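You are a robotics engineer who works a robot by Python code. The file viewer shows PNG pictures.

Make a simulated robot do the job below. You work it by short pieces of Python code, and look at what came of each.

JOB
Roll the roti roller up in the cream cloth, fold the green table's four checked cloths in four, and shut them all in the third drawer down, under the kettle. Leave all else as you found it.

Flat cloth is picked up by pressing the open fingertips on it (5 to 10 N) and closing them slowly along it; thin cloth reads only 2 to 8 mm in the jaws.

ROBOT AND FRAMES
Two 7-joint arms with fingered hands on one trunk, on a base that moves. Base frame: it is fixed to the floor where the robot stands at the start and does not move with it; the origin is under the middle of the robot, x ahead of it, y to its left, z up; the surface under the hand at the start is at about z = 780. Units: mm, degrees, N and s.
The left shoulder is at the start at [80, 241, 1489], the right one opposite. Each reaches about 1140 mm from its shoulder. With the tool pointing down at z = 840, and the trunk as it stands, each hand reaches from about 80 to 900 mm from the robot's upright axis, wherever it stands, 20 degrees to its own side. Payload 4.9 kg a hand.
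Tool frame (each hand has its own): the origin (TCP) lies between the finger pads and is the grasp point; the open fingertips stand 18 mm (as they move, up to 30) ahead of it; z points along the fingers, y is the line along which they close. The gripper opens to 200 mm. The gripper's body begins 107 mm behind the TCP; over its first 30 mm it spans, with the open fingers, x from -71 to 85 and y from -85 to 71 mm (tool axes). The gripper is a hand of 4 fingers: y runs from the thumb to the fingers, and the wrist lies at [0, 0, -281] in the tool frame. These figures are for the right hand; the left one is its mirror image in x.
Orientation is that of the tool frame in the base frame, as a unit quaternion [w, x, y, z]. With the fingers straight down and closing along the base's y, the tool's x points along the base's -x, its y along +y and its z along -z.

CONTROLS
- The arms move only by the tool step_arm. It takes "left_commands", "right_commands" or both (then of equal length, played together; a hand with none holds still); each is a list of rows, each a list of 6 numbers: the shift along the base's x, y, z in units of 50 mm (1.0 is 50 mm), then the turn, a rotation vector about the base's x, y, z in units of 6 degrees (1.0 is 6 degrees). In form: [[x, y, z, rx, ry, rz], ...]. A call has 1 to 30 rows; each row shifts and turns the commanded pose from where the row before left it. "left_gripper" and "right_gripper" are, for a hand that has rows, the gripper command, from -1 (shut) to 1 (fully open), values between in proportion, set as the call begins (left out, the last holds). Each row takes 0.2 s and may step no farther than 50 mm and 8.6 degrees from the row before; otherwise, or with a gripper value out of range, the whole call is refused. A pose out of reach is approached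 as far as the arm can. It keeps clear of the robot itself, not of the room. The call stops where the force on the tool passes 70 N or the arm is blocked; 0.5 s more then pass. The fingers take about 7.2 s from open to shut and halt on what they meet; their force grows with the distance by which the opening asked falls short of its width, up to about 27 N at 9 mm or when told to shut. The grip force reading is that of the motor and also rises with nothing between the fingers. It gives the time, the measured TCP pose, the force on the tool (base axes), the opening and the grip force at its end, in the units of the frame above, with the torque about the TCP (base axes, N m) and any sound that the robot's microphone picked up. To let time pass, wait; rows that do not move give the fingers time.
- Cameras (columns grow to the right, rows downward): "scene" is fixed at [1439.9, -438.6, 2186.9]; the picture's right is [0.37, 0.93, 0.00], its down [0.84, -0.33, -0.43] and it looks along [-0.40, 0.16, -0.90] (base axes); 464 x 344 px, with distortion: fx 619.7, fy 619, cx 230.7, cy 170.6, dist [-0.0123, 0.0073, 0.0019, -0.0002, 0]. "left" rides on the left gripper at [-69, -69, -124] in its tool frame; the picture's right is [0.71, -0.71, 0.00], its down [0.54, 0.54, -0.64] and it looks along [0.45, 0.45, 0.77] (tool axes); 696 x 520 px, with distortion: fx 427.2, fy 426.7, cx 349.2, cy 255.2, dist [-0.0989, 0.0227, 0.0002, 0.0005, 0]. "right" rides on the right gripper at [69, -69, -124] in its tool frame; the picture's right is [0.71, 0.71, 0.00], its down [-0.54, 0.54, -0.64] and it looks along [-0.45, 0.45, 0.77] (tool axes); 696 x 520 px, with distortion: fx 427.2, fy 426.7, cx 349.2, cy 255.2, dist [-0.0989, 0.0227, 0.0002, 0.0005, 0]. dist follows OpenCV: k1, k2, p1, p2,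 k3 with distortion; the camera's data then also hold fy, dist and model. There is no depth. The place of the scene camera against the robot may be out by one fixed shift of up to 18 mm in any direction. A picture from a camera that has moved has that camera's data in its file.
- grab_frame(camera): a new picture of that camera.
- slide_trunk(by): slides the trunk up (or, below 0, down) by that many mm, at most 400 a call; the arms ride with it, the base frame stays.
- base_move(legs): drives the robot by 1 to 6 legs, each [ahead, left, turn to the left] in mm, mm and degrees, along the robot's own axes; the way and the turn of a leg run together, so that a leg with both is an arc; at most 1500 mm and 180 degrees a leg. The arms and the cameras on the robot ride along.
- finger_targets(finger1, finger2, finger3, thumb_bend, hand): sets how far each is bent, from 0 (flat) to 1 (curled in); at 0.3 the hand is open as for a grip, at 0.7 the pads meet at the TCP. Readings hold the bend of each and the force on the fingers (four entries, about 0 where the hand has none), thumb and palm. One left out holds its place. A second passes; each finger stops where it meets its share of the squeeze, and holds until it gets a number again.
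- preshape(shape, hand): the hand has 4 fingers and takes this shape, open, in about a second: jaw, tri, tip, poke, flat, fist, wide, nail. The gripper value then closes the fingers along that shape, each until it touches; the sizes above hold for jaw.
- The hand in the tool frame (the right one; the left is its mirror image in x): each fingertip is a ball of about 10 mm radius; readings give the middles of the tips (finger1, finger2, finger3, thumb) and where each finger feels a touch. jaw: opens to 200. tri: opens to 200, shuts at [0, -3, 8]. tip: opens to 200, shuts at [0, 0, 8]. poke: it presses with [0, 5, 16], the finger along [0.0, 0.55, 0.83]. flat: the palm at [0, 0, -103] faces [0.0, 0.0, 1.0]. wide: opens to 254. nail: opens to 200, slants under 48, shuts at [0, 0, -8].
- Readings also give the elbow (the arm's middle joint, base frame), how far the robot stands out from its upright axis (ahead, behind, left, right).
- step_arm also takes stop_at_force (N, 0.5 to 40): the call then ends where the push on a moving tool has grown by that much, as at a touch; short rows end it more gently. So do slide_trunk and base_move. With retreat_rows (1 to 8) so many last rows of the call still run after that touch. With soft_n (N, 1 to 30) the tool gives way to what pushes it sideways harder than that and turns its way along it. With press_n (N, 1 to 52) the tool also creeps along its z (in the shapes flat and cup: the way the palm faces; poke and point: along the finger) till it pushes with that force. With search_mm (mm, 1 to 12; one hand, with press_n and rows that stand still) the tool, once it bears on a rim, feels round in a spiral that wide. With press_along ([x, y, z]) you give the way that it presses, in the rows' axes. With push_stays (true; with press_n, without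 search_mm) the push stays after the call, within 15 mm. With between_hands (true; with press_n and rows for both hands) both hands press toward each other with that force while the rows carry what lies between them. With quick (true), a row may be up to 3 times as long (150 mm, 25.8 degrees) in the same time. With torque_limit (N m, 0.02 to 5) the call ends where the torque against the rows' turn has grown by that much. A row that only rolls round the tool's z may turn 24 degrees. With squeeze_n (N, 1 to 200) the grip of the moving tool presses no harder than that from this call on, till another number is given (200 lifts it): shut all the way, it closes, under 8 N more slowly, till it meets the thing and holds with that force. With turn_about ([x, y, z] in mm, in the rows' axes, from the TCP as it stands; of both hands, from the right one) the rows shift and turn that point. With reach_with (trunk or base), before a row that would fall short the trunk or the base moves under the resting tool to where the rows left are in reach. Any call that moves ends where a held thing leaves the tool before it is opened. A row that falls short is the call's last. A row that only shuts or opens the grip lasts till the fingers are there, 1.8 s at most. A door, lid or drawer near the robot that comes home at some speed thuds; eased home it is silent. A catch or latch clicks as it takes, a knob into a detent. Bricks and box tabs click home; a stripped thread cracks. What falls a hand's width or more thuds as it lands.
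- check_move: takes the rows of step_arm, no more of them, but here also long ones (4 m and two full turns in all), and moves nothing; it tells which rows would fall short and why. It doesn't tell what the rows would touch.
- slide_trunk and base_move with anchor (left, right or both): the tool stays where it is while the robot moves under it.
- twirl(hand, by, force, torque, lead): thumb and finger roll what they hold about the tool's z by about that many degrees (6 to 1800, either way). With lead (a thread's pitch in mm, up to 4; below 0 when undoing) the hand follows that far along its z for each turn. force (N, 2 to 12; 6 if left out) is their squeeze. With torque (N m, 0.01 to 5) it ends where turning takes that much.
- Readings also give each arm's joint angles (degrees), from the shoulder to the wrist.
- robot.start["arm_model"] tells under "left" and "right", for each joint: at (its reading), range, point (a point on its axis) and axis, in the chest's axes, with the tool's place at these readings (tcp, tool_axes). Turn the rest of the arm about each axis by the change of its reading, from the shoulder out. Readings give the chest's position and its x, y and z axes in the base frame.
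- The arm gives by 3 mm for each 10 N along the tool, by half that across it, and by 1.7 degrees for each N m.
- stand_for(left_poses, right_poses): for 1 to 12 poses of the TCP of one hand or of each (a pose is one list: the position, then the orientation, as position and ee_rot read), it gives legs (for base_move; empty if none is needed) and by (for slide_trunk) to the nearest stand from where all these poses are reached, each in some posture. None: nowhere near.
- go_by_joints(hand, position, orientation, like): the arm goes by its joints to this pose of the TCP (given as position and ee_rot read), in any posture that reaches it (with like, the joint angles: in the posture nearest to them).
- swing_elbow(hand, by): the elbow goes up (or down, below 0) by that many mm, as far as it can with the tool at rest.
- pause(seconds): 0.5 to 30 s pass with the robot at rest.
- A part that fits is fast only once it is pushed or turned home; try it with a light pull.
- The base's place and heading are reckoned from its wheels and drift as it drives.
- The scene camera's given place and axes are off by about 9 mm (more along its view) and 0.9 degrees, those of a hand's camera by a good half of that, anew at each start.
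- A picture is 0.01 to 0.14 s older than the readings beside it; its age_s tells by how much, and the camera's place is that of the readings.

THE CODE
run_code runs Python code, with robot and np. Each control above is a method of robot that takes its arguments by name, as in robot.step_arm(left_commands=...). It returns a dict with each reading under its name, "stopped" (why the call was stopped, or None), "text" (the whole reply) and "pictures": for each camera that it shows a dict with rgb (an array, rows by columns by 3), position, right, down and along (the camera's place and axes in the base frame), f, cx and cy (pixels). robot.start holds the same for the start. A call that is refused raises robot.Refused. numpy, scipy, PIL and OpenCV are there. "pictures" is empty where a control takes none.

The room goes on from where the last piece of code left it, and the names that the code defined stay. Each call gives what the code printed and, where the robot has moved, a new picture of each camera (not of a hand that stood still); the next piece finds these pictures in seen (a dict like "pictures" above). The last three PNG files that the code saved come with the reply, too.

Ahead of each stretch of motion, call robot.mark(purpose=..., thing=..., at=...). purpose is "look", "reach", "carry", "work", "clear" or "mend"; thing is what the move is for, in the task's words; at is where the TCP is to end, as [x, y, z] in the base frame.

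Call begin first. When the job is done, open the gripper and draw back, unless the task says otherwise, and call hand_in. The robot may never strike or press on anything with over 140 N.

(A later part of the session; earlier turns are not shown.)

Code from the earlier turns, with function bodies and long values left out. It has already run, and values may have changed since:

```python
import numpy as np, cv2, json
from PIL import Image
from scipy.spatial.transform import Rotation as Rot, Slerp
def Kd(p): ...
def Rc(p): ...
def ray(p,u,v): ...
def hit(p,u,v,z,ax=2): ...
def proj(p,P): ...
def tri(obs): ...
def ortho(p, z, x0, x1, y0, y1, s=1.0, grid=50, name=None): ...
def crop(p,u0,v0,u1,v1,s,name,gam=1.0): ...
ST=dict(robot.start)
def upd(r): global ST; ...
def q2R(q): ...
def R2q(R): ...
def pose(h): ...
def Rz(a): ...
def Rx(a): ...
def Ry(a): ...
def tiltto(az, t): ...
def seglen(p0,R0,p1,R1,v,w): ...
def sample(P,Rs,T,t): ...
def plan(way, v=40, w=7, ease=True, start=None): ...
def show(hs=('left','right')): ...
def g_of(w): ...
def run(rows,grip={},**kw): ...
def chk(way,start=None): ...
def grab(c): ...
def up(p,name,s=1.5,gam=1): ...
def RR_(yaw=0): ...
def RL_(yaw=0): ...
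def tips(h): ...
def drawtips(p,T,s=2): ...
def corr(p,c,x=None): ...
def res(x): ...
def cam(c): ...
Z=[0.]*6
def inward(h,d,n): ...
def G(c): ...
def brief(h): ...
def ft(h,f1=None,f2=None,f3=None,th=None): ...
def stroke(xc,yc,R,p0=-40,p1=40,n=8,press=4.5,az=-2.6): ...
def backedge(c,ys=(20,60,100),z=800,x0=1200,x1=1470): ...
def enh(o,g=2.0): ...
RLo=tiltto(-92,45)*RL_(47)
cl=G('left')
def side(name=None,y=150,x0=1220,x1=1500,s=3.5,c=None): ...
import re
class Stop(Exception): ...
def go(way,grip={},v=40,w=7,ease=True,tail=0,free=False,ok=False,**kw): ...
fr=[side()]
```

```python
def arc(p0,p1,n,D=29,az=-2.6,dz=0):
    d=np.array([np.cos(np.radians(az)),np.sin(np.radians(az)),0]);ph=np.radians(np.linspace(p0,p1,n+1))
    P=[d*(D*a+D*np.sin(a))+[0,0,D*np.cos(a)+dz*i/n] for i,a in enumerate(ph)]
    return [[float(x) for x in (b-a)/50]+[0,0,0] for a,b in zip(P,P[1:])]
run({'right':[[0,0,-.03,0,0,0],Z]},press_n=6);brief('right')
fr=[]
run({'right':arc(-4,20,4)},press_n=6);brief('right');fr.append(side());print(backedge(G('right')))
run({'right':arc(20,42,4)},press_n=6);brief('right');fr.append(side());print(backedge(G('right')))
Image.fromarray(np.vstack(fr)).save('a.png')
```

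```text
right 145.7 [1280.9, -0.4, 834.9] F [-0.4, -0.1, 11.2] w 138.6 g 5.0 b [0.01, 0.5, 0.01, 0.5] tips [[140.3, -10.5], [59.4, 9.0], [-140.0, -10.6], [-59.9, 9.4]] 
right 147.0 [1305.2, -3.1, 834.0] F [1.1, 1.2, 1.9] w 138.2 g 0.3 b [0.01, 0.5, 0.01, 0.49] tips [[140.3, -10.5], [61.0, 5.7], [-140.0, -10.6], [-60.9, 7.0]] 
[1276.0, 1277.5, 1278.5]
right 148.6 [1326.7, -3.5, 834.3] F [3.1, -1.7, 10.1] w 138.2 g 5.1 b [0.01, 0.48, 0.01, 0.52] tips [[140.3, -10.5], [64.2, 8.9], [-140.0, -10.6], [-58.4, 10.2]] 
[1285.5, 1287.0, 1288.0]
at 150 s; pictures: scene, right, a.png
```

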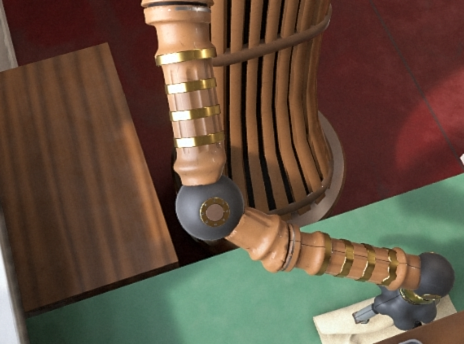

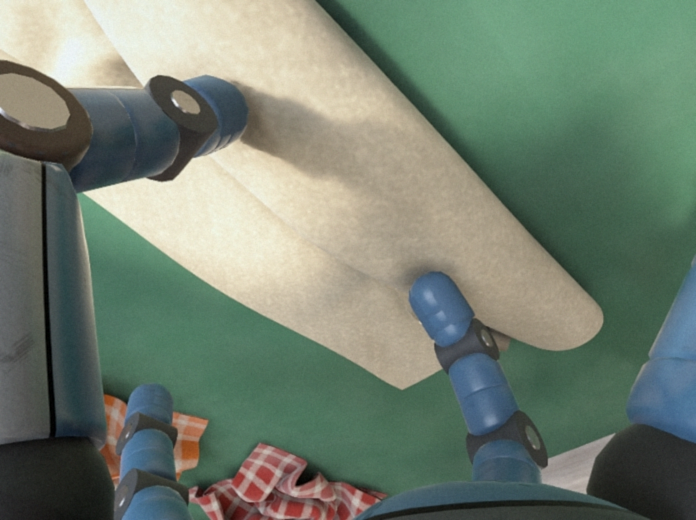

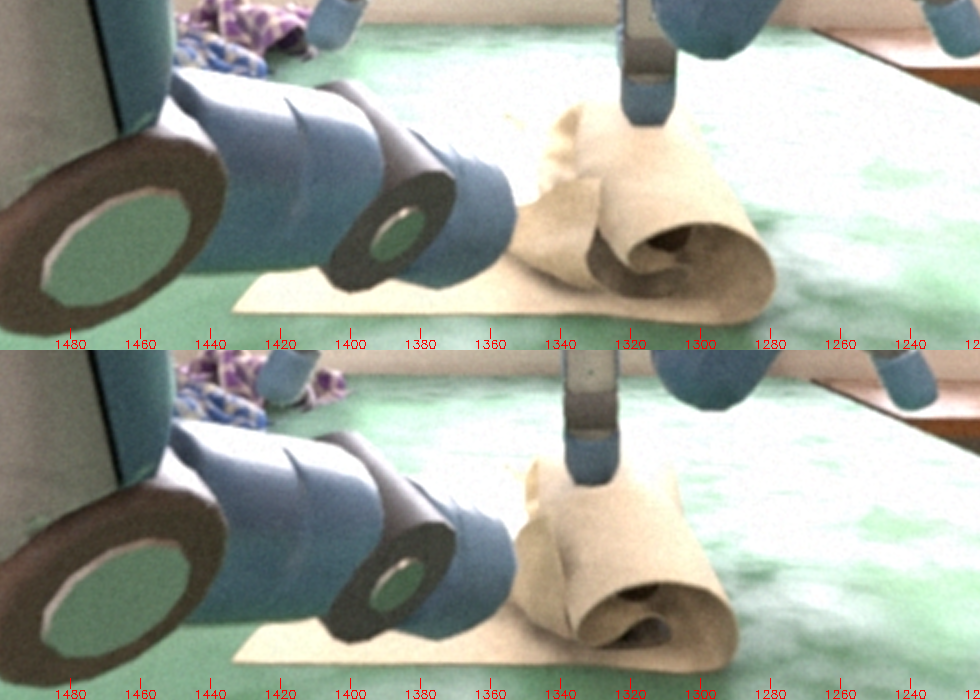

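```python
go({'right':[((1326,-3,847),None),((1292,-1,847),None),((1287,-1,836),None)]},v=22,free=True);brief('right');print(backedge(G('right')));fr=[side()]
go({'right':[((1287,-1,824),None)]},v=2.5,ease=False,stop_at_force=5,ok=True);brief('right');fr.append(side());print(backedge(G('right')))
Image.fromarray(np.vstack(fr)).save('a.png')
```

```text
right 151.1 [1286.7, -0.6, 835.9] F [1.1, 1.7, 1.2] w 138.6 g 0.1 b [0.01, 0.5, 0.01, 0.5] tips [[140.3, -10.5], [60.2, 7.6], [-140.0, -10.6], [-60.1, 8.4]] 
[1268.0, 1270.0, 1271.0]
STOP stopped in row 5 (right hand): the force on the tool changed by as much as was asked; the commanded pose now lies on the row's line, as far along as the tool got
right 152.6 [1287.4, -0.8, 830.4] F [-0.4, 1.1, 1.1] w 138.2 g 0.7 b [0.01, 0.5, 0.01, 0.5] tips [[140.3, -10.5], [58.9, 9.3], [-140.0, -10.6], [-59.6, 8.3]] stopped in row 5 (right hand): the force on the tool changed by as much as was asked; the commanded pose now lies on the row's line, as far along as the tool got
[1268.0, 1270.0, 1271.0]
at 153 s; pictures: scene, right, a.png
```

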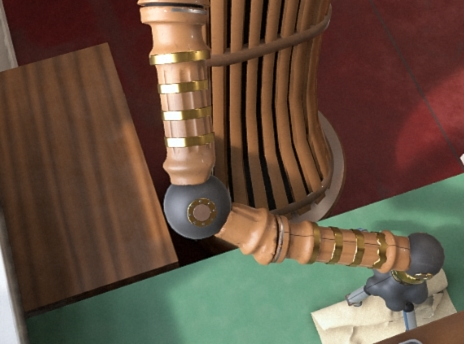

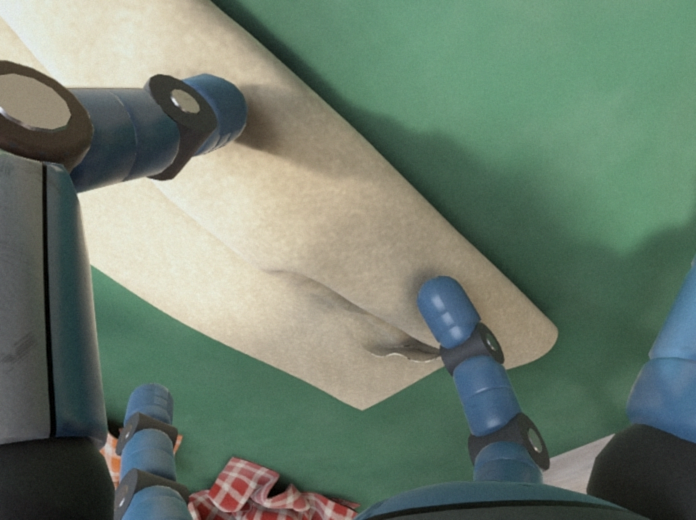

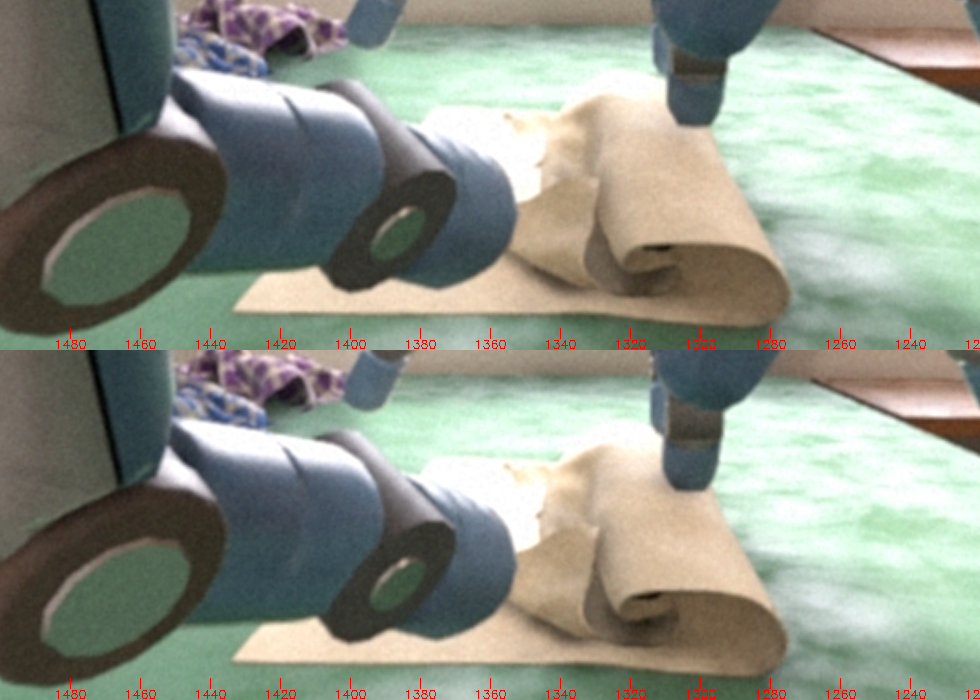

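```python
run({'right':[[0,0,-.02,0,0,0]]+arc(-31,10,6,dz=1)},press_n=7);brief('right');fr=[side()];print(backedge(G('right')))
run({'right':arc(10,46,6,dz=2)},press_n=7);brief('right');fr.append(side());print(backedge(G('right')))
Image.fromarray(np.vstack(fr)).save('a.png')
```

```text
right 154.5 [1328.1, -3.1, 822.5] F [0.4, 1.0, 0.2] w 138.2 g 1.4 b [0.01, 0.5, 0.01, 0.5] tips [[140.3, -10.5], [59.8, 6.1], [-140.0, -10.6], [-59.6, 8.3]] 
[1293.0, 1294.5, 1297.5]
right 156.5 [1362.2, -4.5, 808.5] F [-0.4, 1.2, -0.3] w 138.2 g 0.0 b [0.01, 0.5, 0.01, 0.5] tips [[140.3, -10.5], [60.1, 7.9], [-140.0, -10.6], [-60.4, 7.7]] 
[1314.5, 1316.5, 1318.5]
at 158 s; pictures: scene, right, a.png
```

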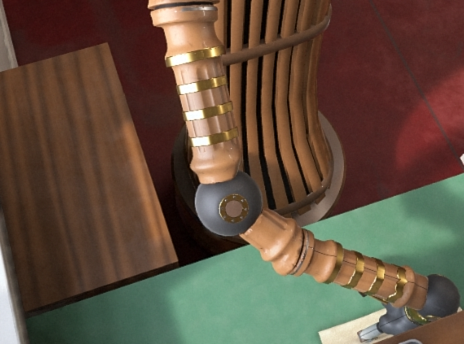

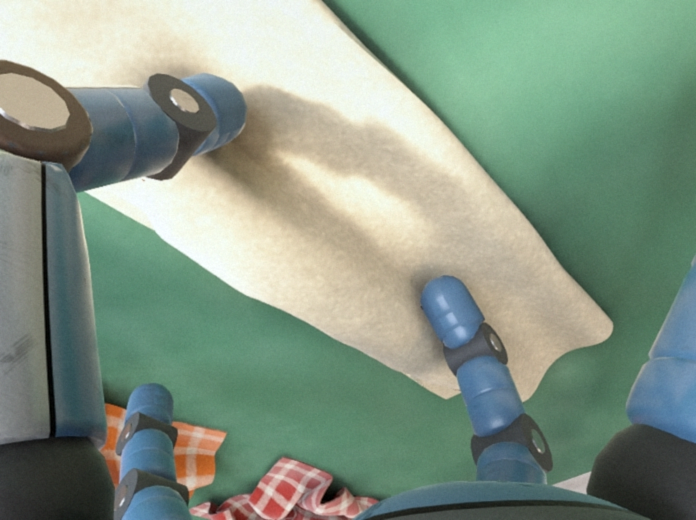

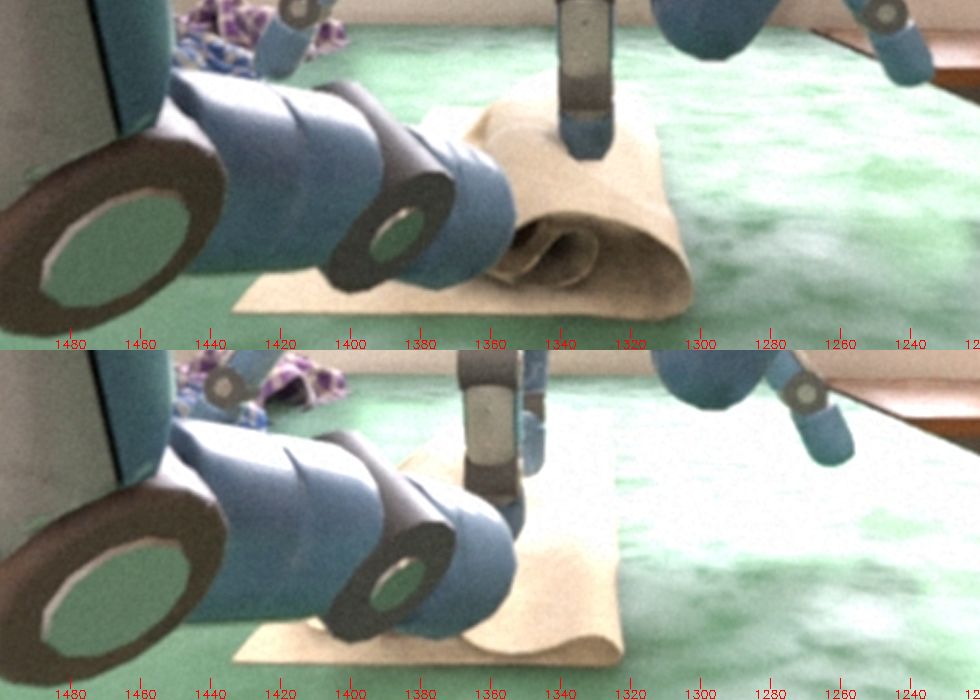

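```python
robot.mark(purpose='mend',thing='roti roller in the cream cloth',at=[1385,-6,880])
go({'right':[((1360,-4,850),None),((1372,-6,868),RR_(-30)),((1385,-6,875),RR_(-92.6))]},v=20,w=8,free=True);show(['right'])
cr=G('right');cl=G('left');side('a.png',c=cl)
Image.fromarray(enh(ortho(cr,800,1260,1500,-200,200,2.5,20),1.5)).save('b.png')
```

```text
right p [1385.6   -6.4  875.5] z [0.0, -0.01, -1.0] y [1.0, -0.05, 0.0] F [1.0, 1.9, -0.2] w 138.2 g 0.1 ff [0.0, 0.0, 0.1, 0.0, 0.0, 0.1] el [1098.0, -305.0, 1222.0] J [14.9, 52.4, -79.1, 68.1, 50.8, -84.8, 54.2]
t 161.8 base [661.2, -9.7, -0.1] chest [667.9, -7.9, 1489.1] stopped None
at 162 s; pictures: scene, right, a.png, b.png
```

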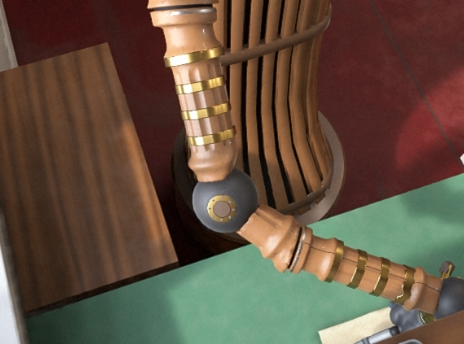

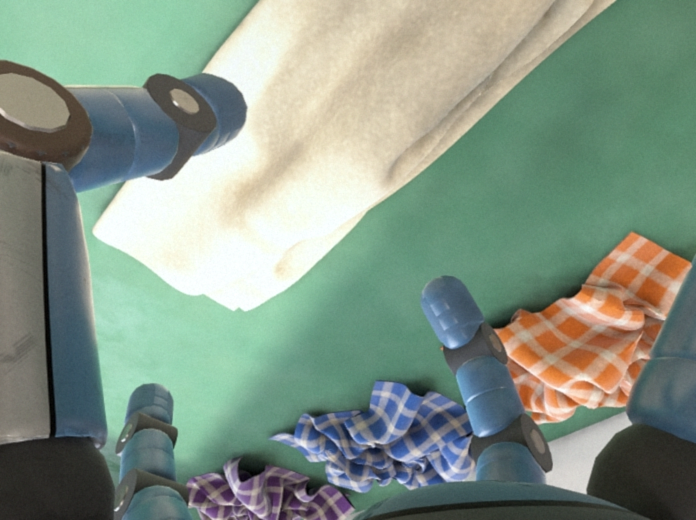

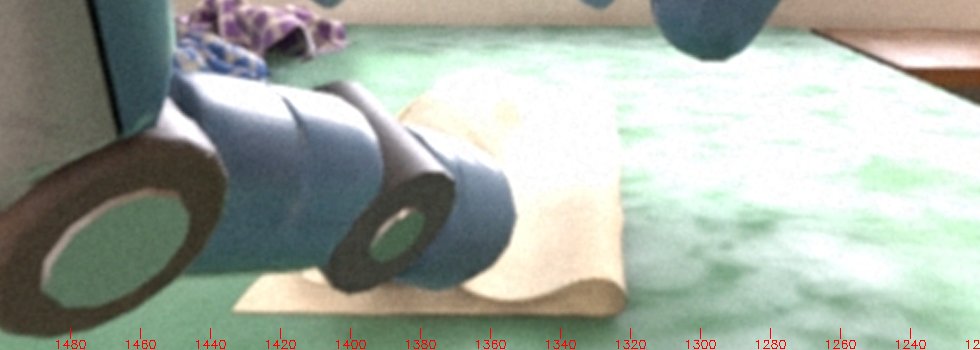

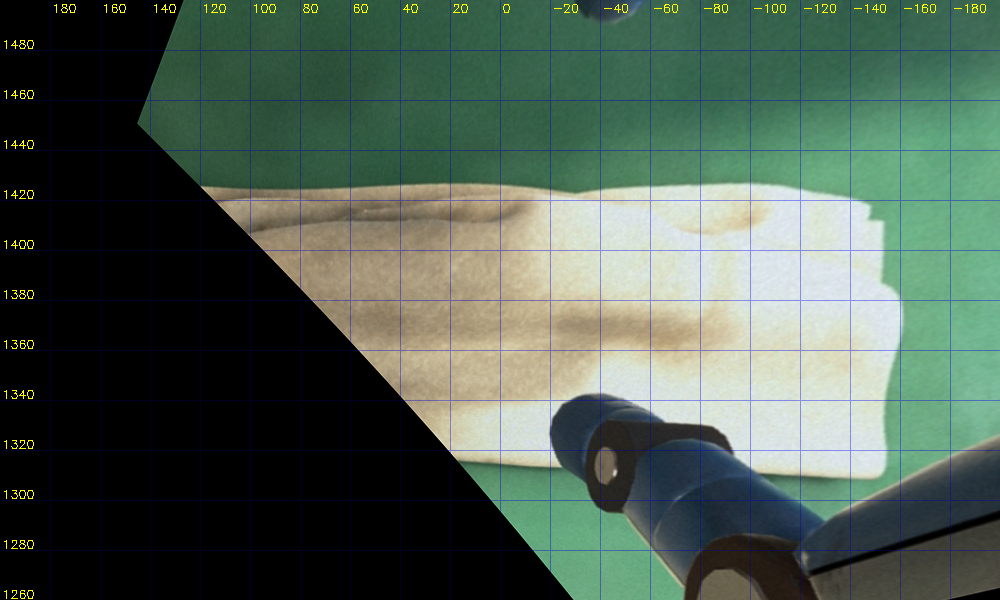

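```python
ft('right',0,.555,0,.555)
go({'right':[((1388,-5,804),None)]},v=18,free=True);brief('right')
ft('right',0,.70,0,.70);run({'right':[Z]*2});brief('right');print(ST['right_finger forces'])
cl=G('left');side('a.png',c=cl)
```

```text
right 162.7 [1385.3, -5.9, 875.4] F [0.5, 2.1, 0.0] w 133.9 g 0.1 b [0.01, 0.55, 0.01, 0.55] tips [[140.3, -10.5], [46.9, 7.5], [-140.0, -10.6], [-47.0, 8.1]] 
right 164.3 [1388.4, -5.2, 803.4] F [0.6, -0.5, 2.0] w 133.9 g 0.1 b [0.01, 0.55, 0.0, 0.55] tips [[140.3, -10.5], [46.9, 7.5], [-140.0, -10.6], [-47.0, 8.1]] 
right 165.8 [1388.0, -4.9, 804.3] F [-2.2, 0.7, 4.4] w 128.2 g 0.7 b [0.01, 0.6, 0.0, 0.7] tips [[140.3, -10.5], [32.1, 13.0], [-140.0, -10.6], [-20.5, 12.0]] 
right 166.9 [1386.5, -3.6, 809.0] F [-7.4, 2.0, 15.1] w 126.0 g 3.8 b [0.01, 0.53, 0.0, 0.69] tips [[140.3, -10.5], [44.9, 19.0], [-140.0, -10.6], [-4.8, 4.7]] 
[0.0, 7.5, 0.0, 0.0, 0.8, 0.0]
at 167 s; pictures: scene, right, a.png
```

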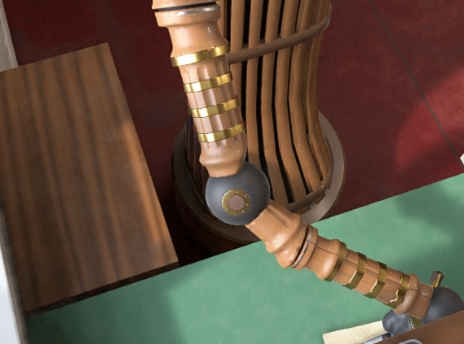

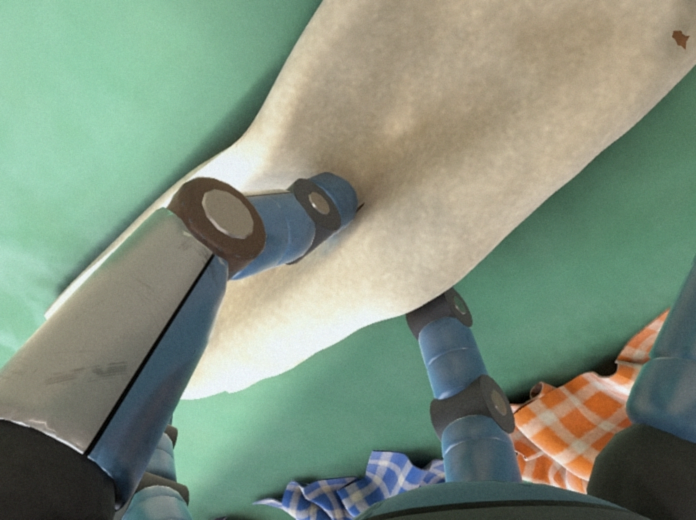

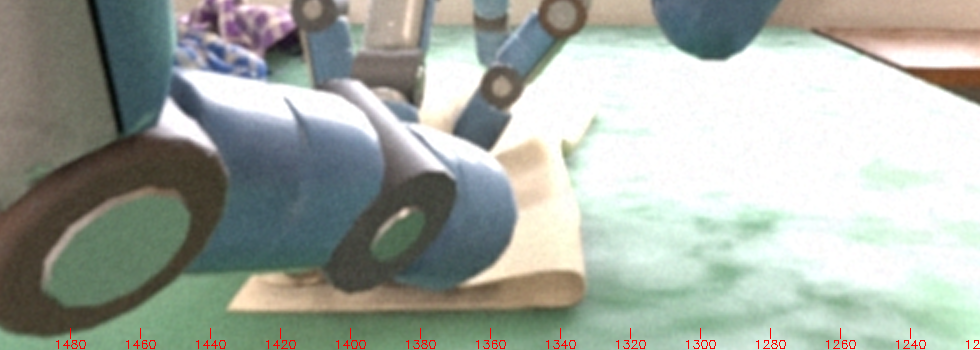

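```python
robot.mark(purpose='mend',thing='roti roller in the cream cloth',at=[1310,-1,822])
go({'right':[((1383,-4,822),None),((1310,-1,822),None)]},v=10);brief('right');print(ST['right_finger forces'])
cl=G('left');side('a.png',c=cl)
```

```text
right 169.8 [1312.0, -2.4, 816.9] F [2.3, 0.4, -0.6] w 127.1 g 0.0 b [0.01, 0.55, 0.0, 0.7] tips [[140.3, -10.5], [36.7, 19.8], [-140.0, -10.6], [-14.2, 10.1]] 
[0.1, 0.5, 0.0, 0.1, 0.1, 0.0]
at 170 s; pictures: scene, right, a.png
```

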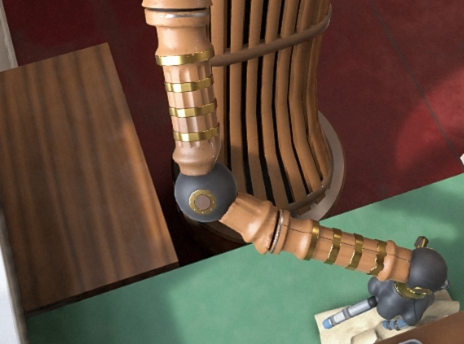

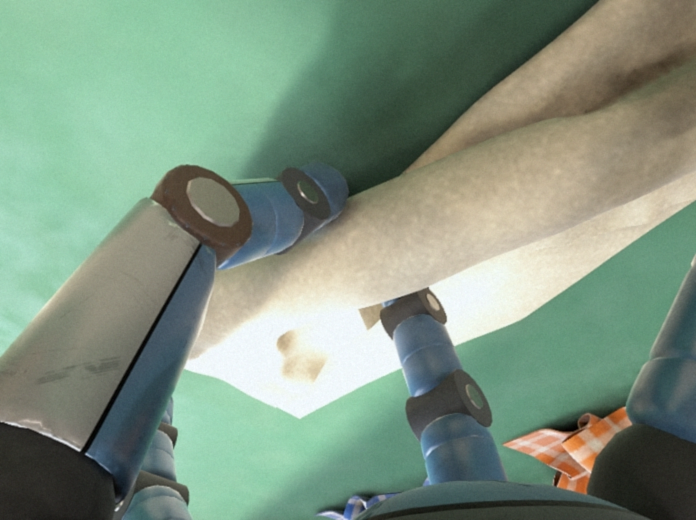

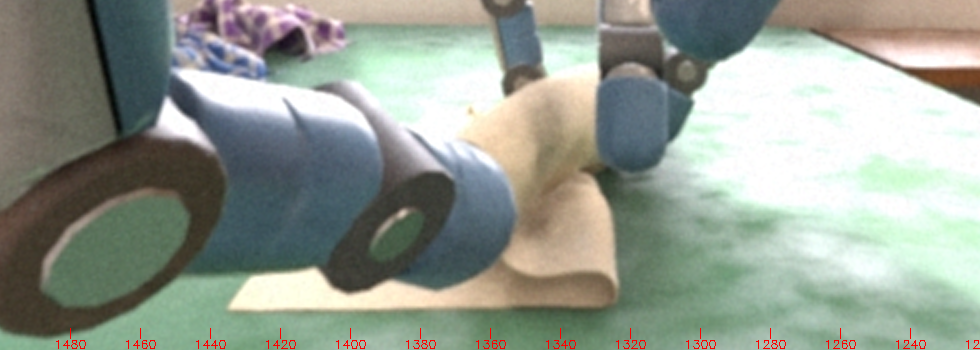

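```python
run({'right':[Z]*2},grip={'right':0},squeeze_n=16);brief('right');print(ST['right_finger forces'],tips('right'))
cr=G('right');cs=G('scene');cl=G('left')
Image.fromarray(np.hstack([enh(ortho(cs,800,1220,1480,-200,200,1.8,20),1.5),enh(ortho(cr,800,1220,1480,-200,200,1.8,20),1.5)])).save('b.png');side('a.png',c=cl)
```

```text
right 172.8 [1312.0, -2.4, 816.9] F [2.0, 0.2, -0.6] w 0.0 g 15.9 b [0.16, 0.6, 0.17, 0.7] tips [[131.7, -2.9], [25.2, 16.8], [-129.0, -1.5], [-20.0, 11.7]] 
[0.2, 4.6, 0.5, 0.1, 2.5, 0.0] [[1318.7  129.1  819.8]
 [1337.    -8.3  800.2]
 [1305.9 -131.3  818.4]
 [1292.1   -1.3  805.1]]
at 174 s; pictures: scene, right, b.png, a.png
```

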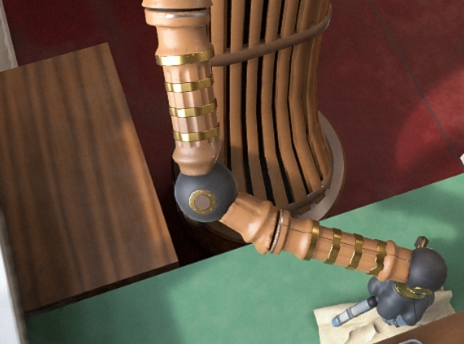

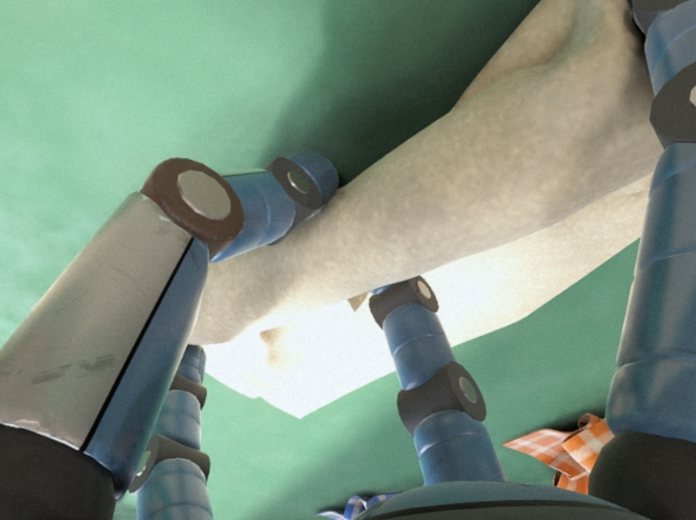

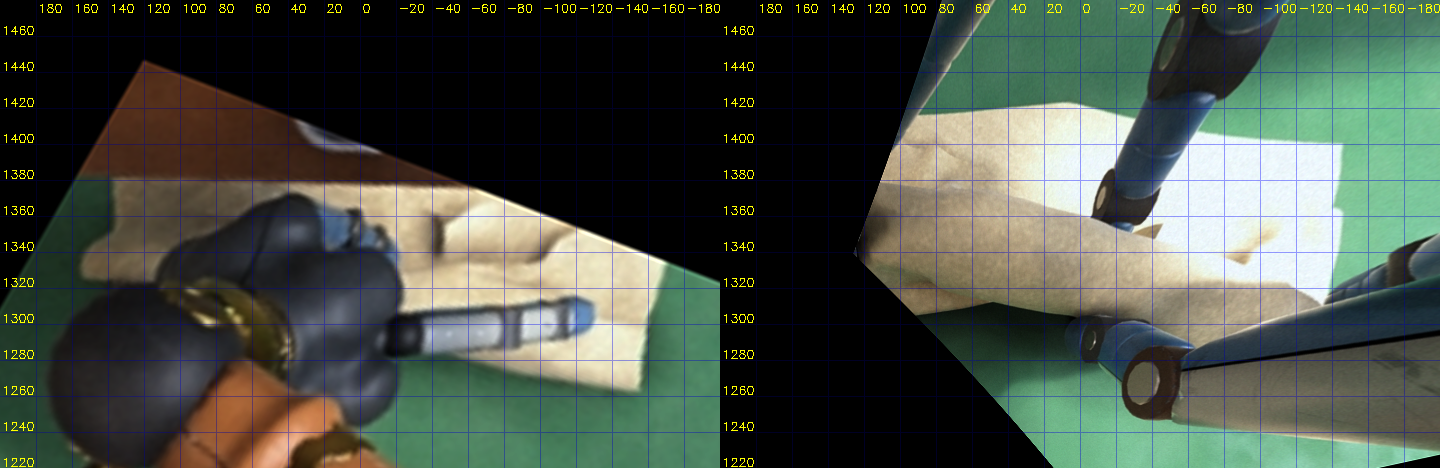

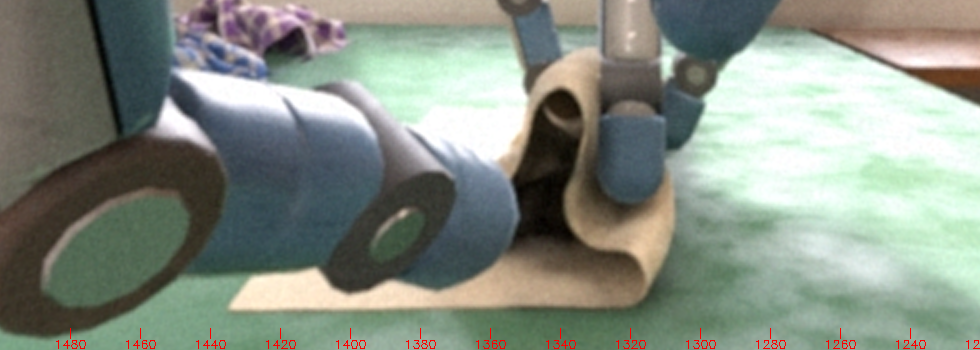

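```python
robot.mark(purpose='mend',thing='roti roller in the cream cloth',at=[1180,3,812])
go({'right':[((1240,1,814),None),((1180,3,812),None)]},v=12);brief('right');print(ST['right_finger forces'])
cr=G('right');cs=G('scene');cl=G('left')
Image.fromarray(np.hstack([enh(ortho(cs,795,1100,1440,-200,200,1.8,20),1.5),enh(ortho(cr,795,1100,1440,-200,200,1.8,20),1.5)])).save('b.png');side('a.png',c=cl,x0=1120,x1=1420)
```

```text
right 177.2 [1179.6, 2.4, 812.0] F [1.9, 1.4, 0.2] w 0.0 g 16.1 b [0.26, 0.6, 0.26, 0.7] tips [[115.1, 6.3], [23.8, 17.6], [-115.7, 5.1], [-20.0, 11.7]] 
[0.4, 4.6, 0.6, 0.1, 2.7, 0.0]
at 177 s; pictures: scene, right, b.png, a.png
```

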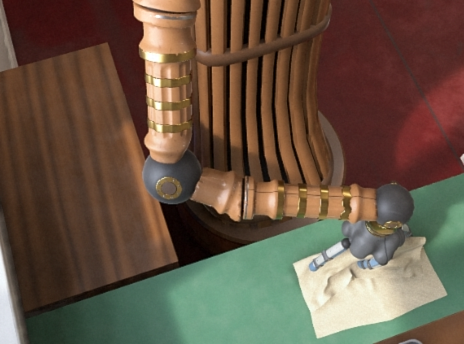

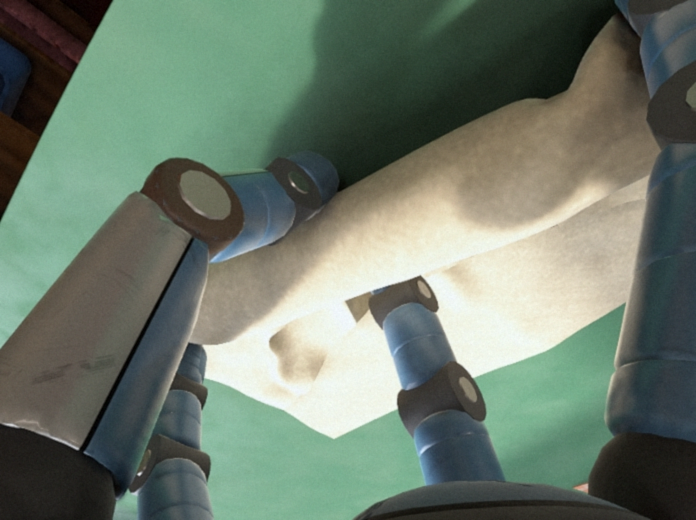

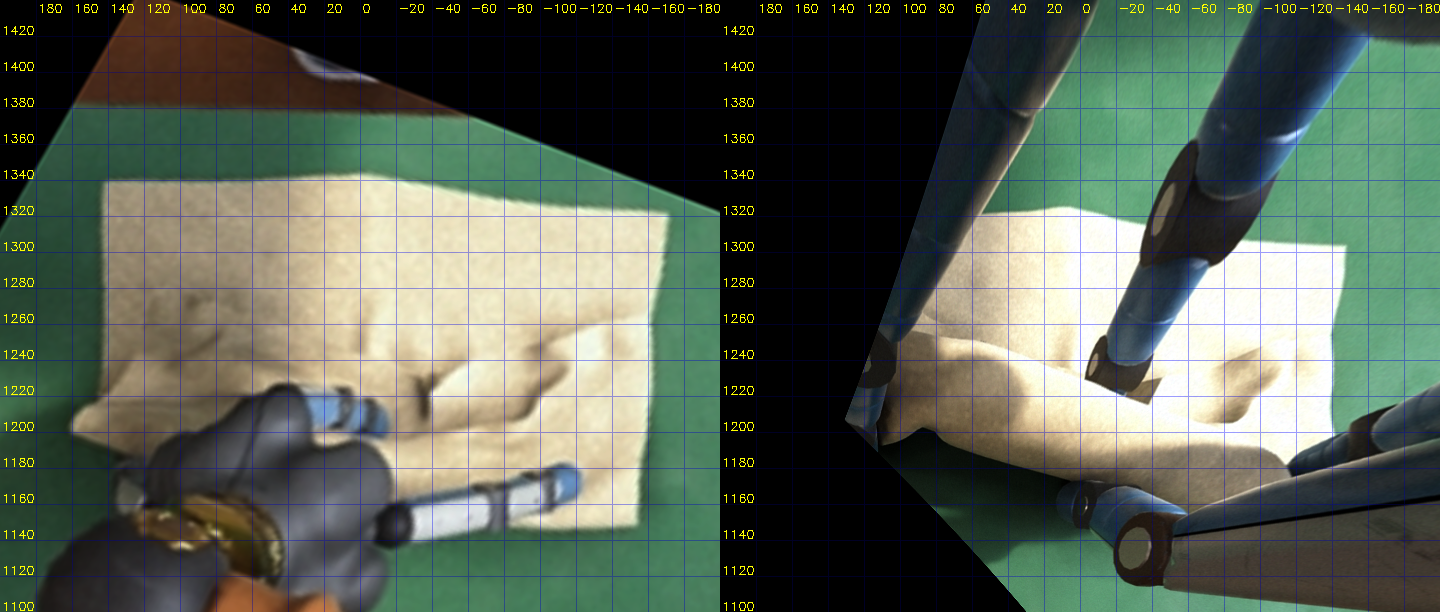

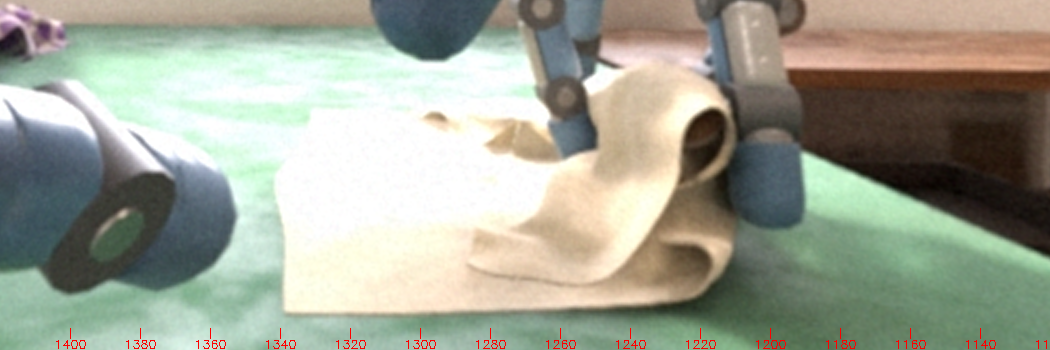

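```python
go({'right':[((1172,3,812),RR_(-80))]},v=5,w=3);brief('right')
robot.mark(purpose='clear',thing='roti roller in the cream cloth',at=[1165,3,880])
run({'right':[Z]},grip={'right':58},squeeze_n=200);brief('right')
go({'right':[((1172,3,850),None),((1160,0,885),RR_(-110))]},v=18,free=True);brief('right')
cr=G('right');cs=G('scene');cl=G('left')
Image.fromarray(np.hstack([enh(ortho(cs,795,1100,1440,-200,200,1.8,20),1.5),enh(ortho(cr,795,1100,1440,-200,200,1.8,20),1.5)])).save('b.png');side('a.png',c=cl,x0=1120,x1=1420)
```

```text
right 178.7 [1172.1, 3.5, 811.6] F [1.0, 0.2, -0.7] w 0.0 g 16.1 b [0.26, 0.6, 0.26, 0.7] tips [[116.1, 6.5], [23.8, 16.7], [-115.7, 5.1], [-20.0, 11.7]] 
right 180.0 [1172.2, 3.7, 811.9] F [0.9, 0.2, 0.4] w 58.7 g 0.1 b [0.0, 0.58, 0.0, 0.58] tips [[144.9, -12.2], [39.3, 7.9], [-146.0, -12.8], [-39.2, 7.6]] 
right 182.2 [1160.0, -0.7, 885.8] F [1.2, 1.5, -1.1] w 57.6 g 0.1 b [0.0, 0.58, 0.0, 0.58] tips [[144.9, -12.2], [39.3, 7.9], [-146.0, -12.8], [-39.2, 7.6]]
at 182 s; pictures: scene, right, b.png, a.png
```

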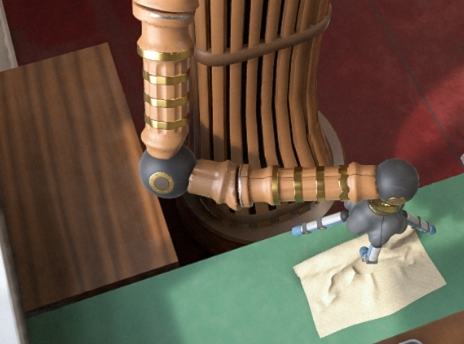

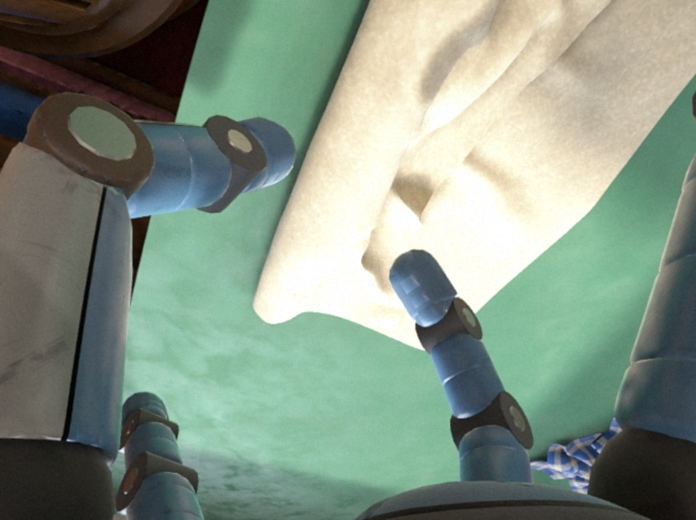

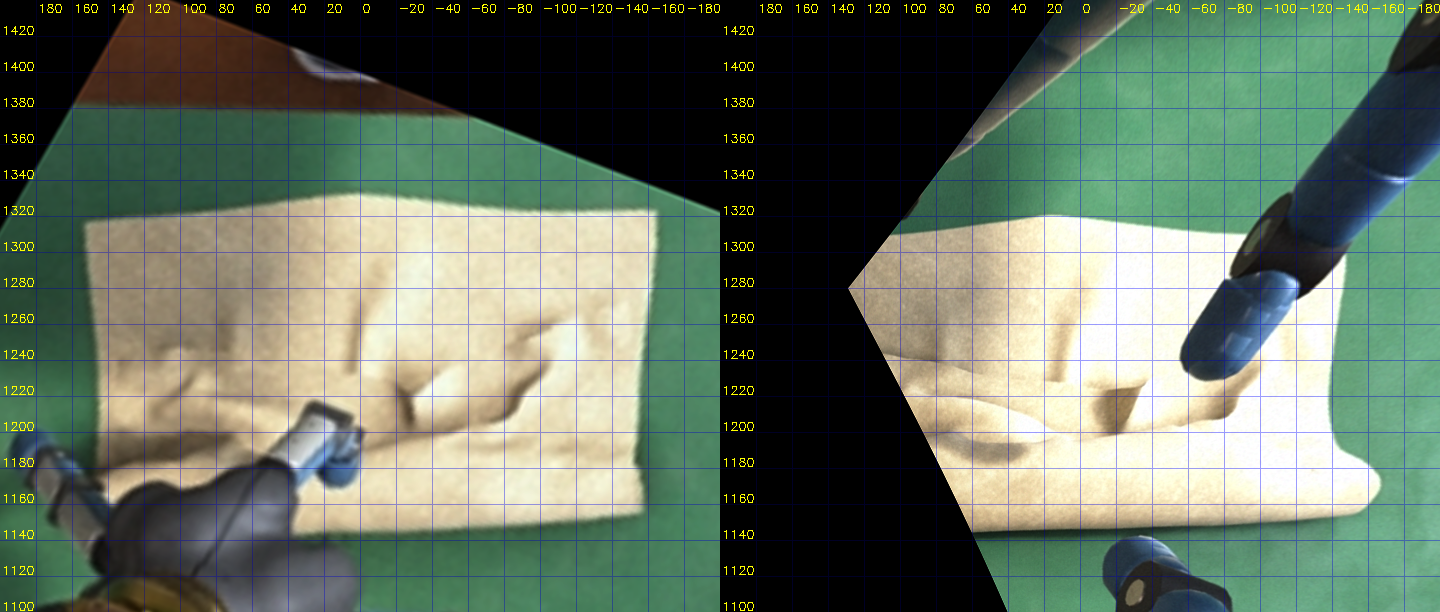

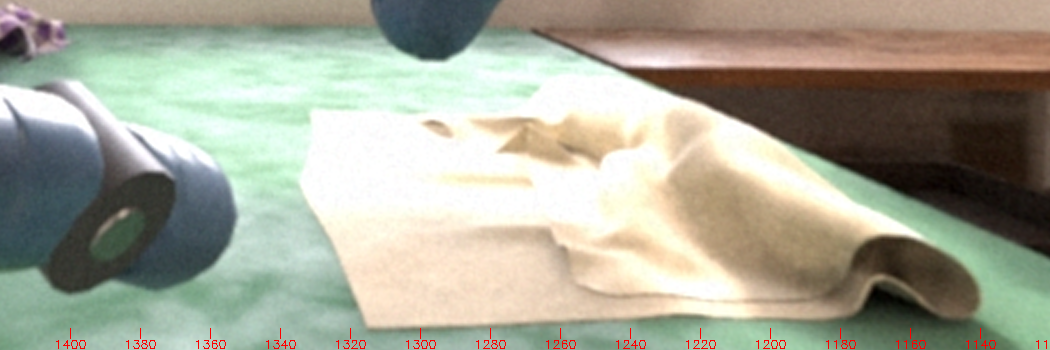

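```python
RPL=tiltto(3,83)*RR_(-132)
for dx in (0,150):
    print('base back',dx)
    chk({'right':[((1175+dx,0,930),tiltto(3,40)*RR_(-125)),((1183+dx,2,895),RPL),((1123+dx,-1,870),RPL),((1340+dx,10,880),RPL)]})
```

```text
base back 0
every row is in reach
right fingertips at the last pose, as now bent (base frame): [[1335.0, 113.0, 982.0], [1353.0, -17.0, 906.0], [1320.0, -95.0, 778.0], [1343.0, 38.0, 851.0]]
base back 150
every row is in reach
right fingertips at the last pose, as now bent (base frame): [[1485.0, 113.0, 982.0], [1503.0, -17.0, 906.0], [1470.0, -95.0, 778.0], [1493.0, 38.0, 851.0]]
at 182 s; pictures: scene
```

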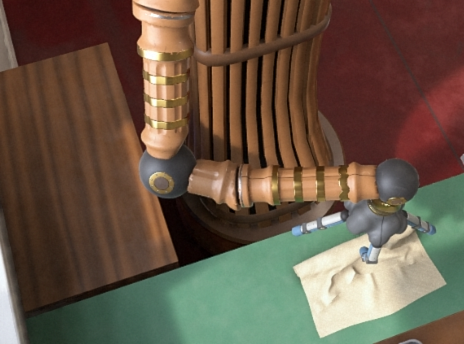

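```python
robot.mark(purpose='reach',thing='roti roller in the cream cloth',at=[1183,2,892])
upd(robot.preshape(shape='flat',hand='right'));print(ST['right_fingertips'],ST['right_bend'])
go({'right':[((1175,0,920),tiltto(3,40)*RR_(-125)),((1183,2,895),RPL)],'left':[((1280,265,870),RLo),((1235,265,868),RLo)]},v=20,w=7,free=True);show();print(tips('right'))
cl=G('left');up(cl,'a.png',2,1.2)
```

```text
[[42.5, 5.6, 20.8], [-1.4, 34.3, 19.2], [-41.1, 2.8, 20.8], [0.2, 24.8, -8.0]] [0.53, 0.57, 0.54, 0.76]
left p [1235.   264.9  868.8] z [-0.02, -0.71, -0.7] y [-0.73, -0.47, 0.5] F [-2.1, -0.3, -3.2] w 128.9 g 0.0 ff [0.1, 0.1, 0.0, 0.0, 0.1, 0.1] el [855.0, 553.0, 1199.0] J [77.2, 50.8, -104.6, 84.7, 98.0, -68.3, -134.8]
right p [1182.3    2.4  895. ] z [0.99, 0.05, -0.12] y [0.12, -0.7, 0.7] F [2.1, 0.8, 2.1] w 0.0 g 0.0 ff [0.0, 0.0, 0.1, 0.0, 0.0, 0.0] el [888.0, -395.0, 1090.0] J [51.2, 31.3, -142.9, 97.6, -65.2, -85.3, 151.9]
t 186.5 base [661.1, -9.7, -0.1] chest [664.9, -8.1, 1489.0] stopped None
[[1203.2   22.8  918.9]
 [1204.7  -21.7  917. ]
 [1199.7  -21.5  872.2]
 [1176.8  -16.   913.9]]
at 187 s; pictures: scene, right, left, a.png
```

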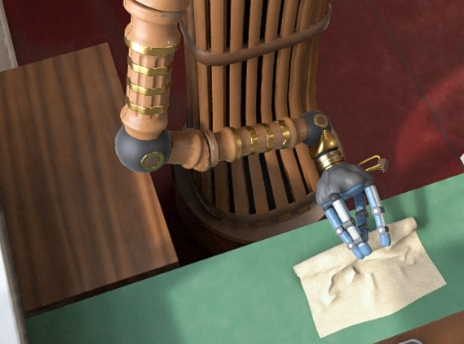

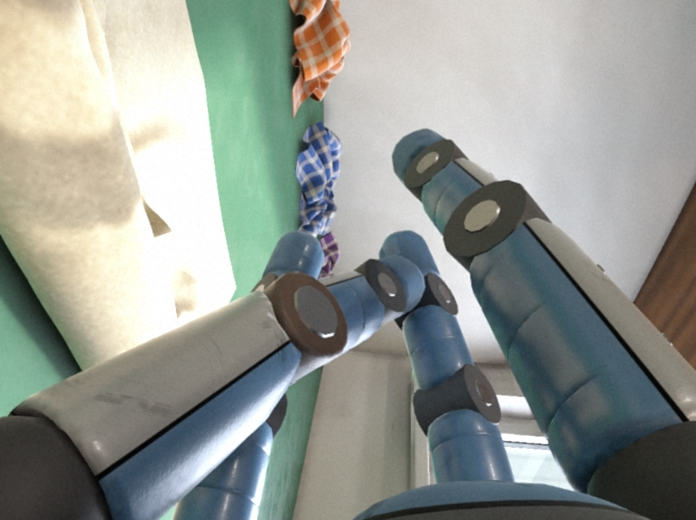

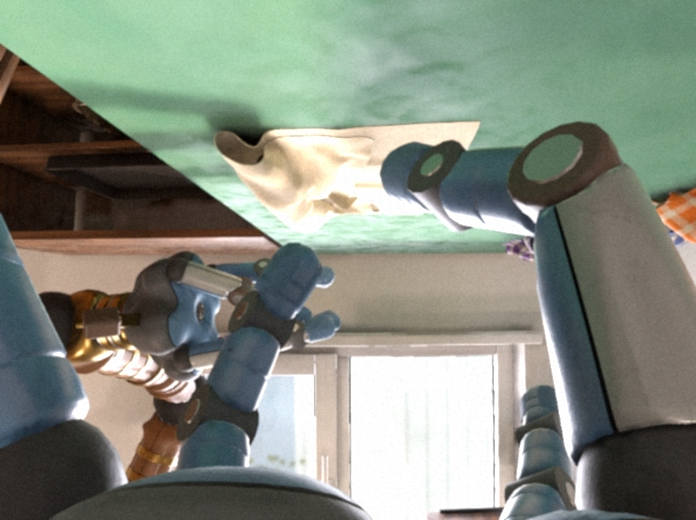

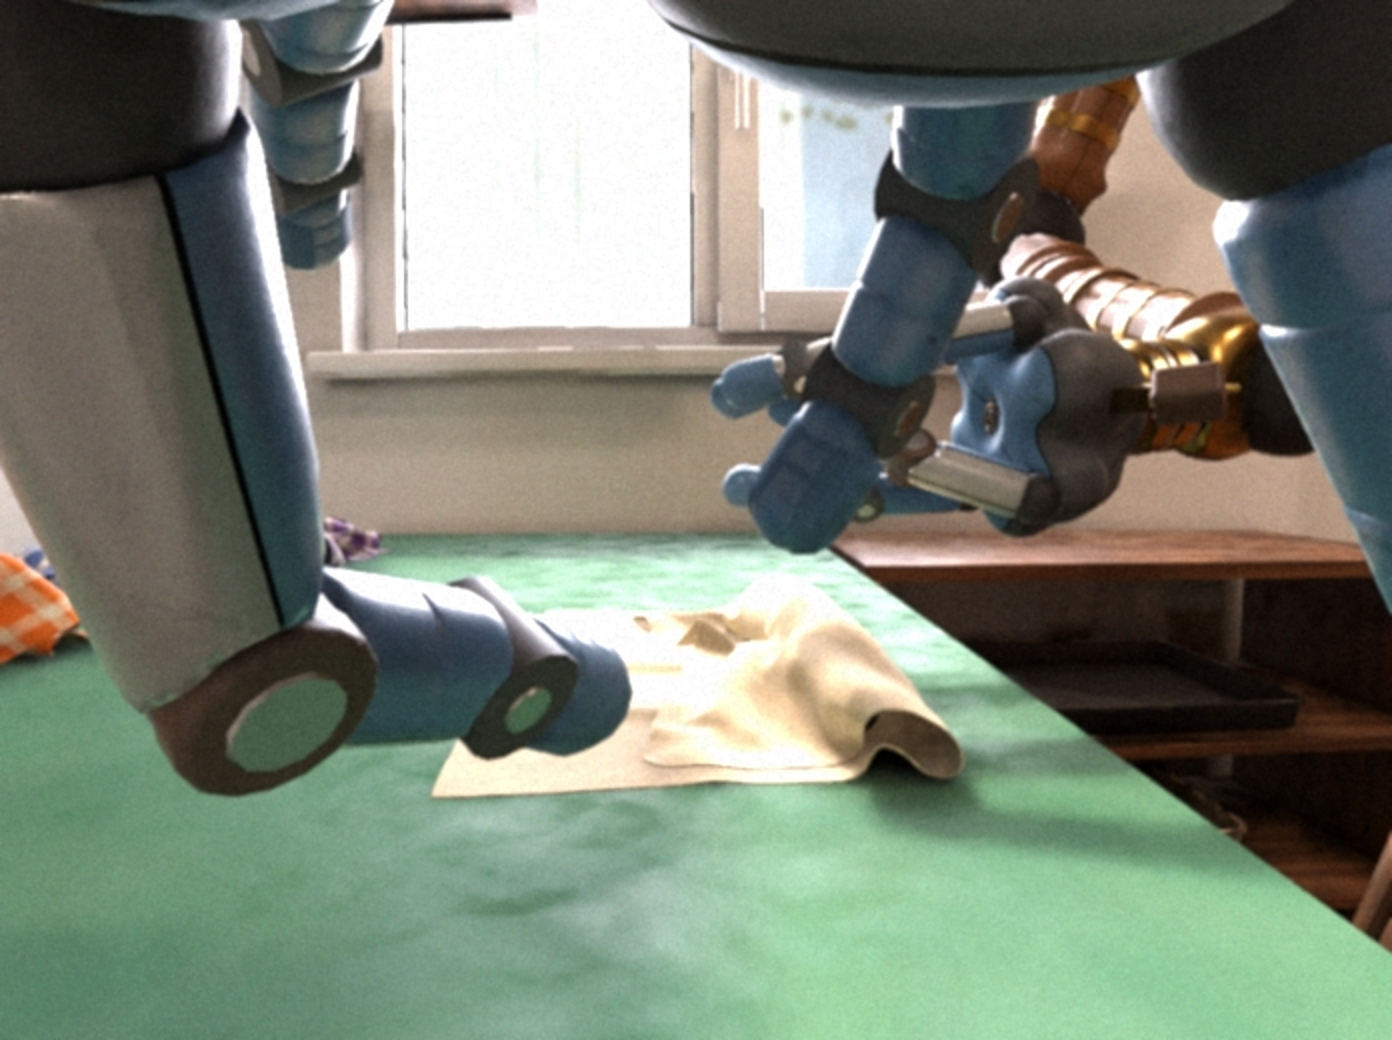

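```python
go({'right':[((1184,30,866),None)]},v=15,free=True)
go({'right':[((1184,30,840),None)]},v=3,ease=False,stop_at_force=5,ok=True);show(['right']);print(tips('right'),ST.get('right_touch'))
side('a.png',x0=1080,x1=1380,y=100)
```

```text
STOP stopped in row 8 (right hand): the force on the tool changed by as much as was asked; the commanded pose now lies on the row's line, as far along as the tool got
right p [1184.6   29.7  850.8] z [0.99, 0.05, -0.12] y [0.12, -0.7, 0.71] F [2.6, -0.2, 6.2] w 0.0 g 0.0 ff [0.1, 0.0, 2.6, 0.1, 0.1, 0.0] el [873.0, -354.0, 1073.0] J [47.3, 25.6, -138.3, 87.4, -67.6, -82.3, 155.3]
t 189.6 base [661.2, -9.7, -0.1] chest [664.4, -7.9, 1489.1] stopped stopped in row 8 (right hand): the force on the tool changed by as much as was asked; the commanded pose now lies on the row's line, as far along as the tool got
[[1205.6   50.2  874.5]
 [1207.1    5.8  872.9]
 [1202.     5.   830.3]
 [1179.2   11.5  869.8]] [None, None, [-48.9, -3.2, -12.1], None]
at 190 s; pictures: scene, right, a.png
```

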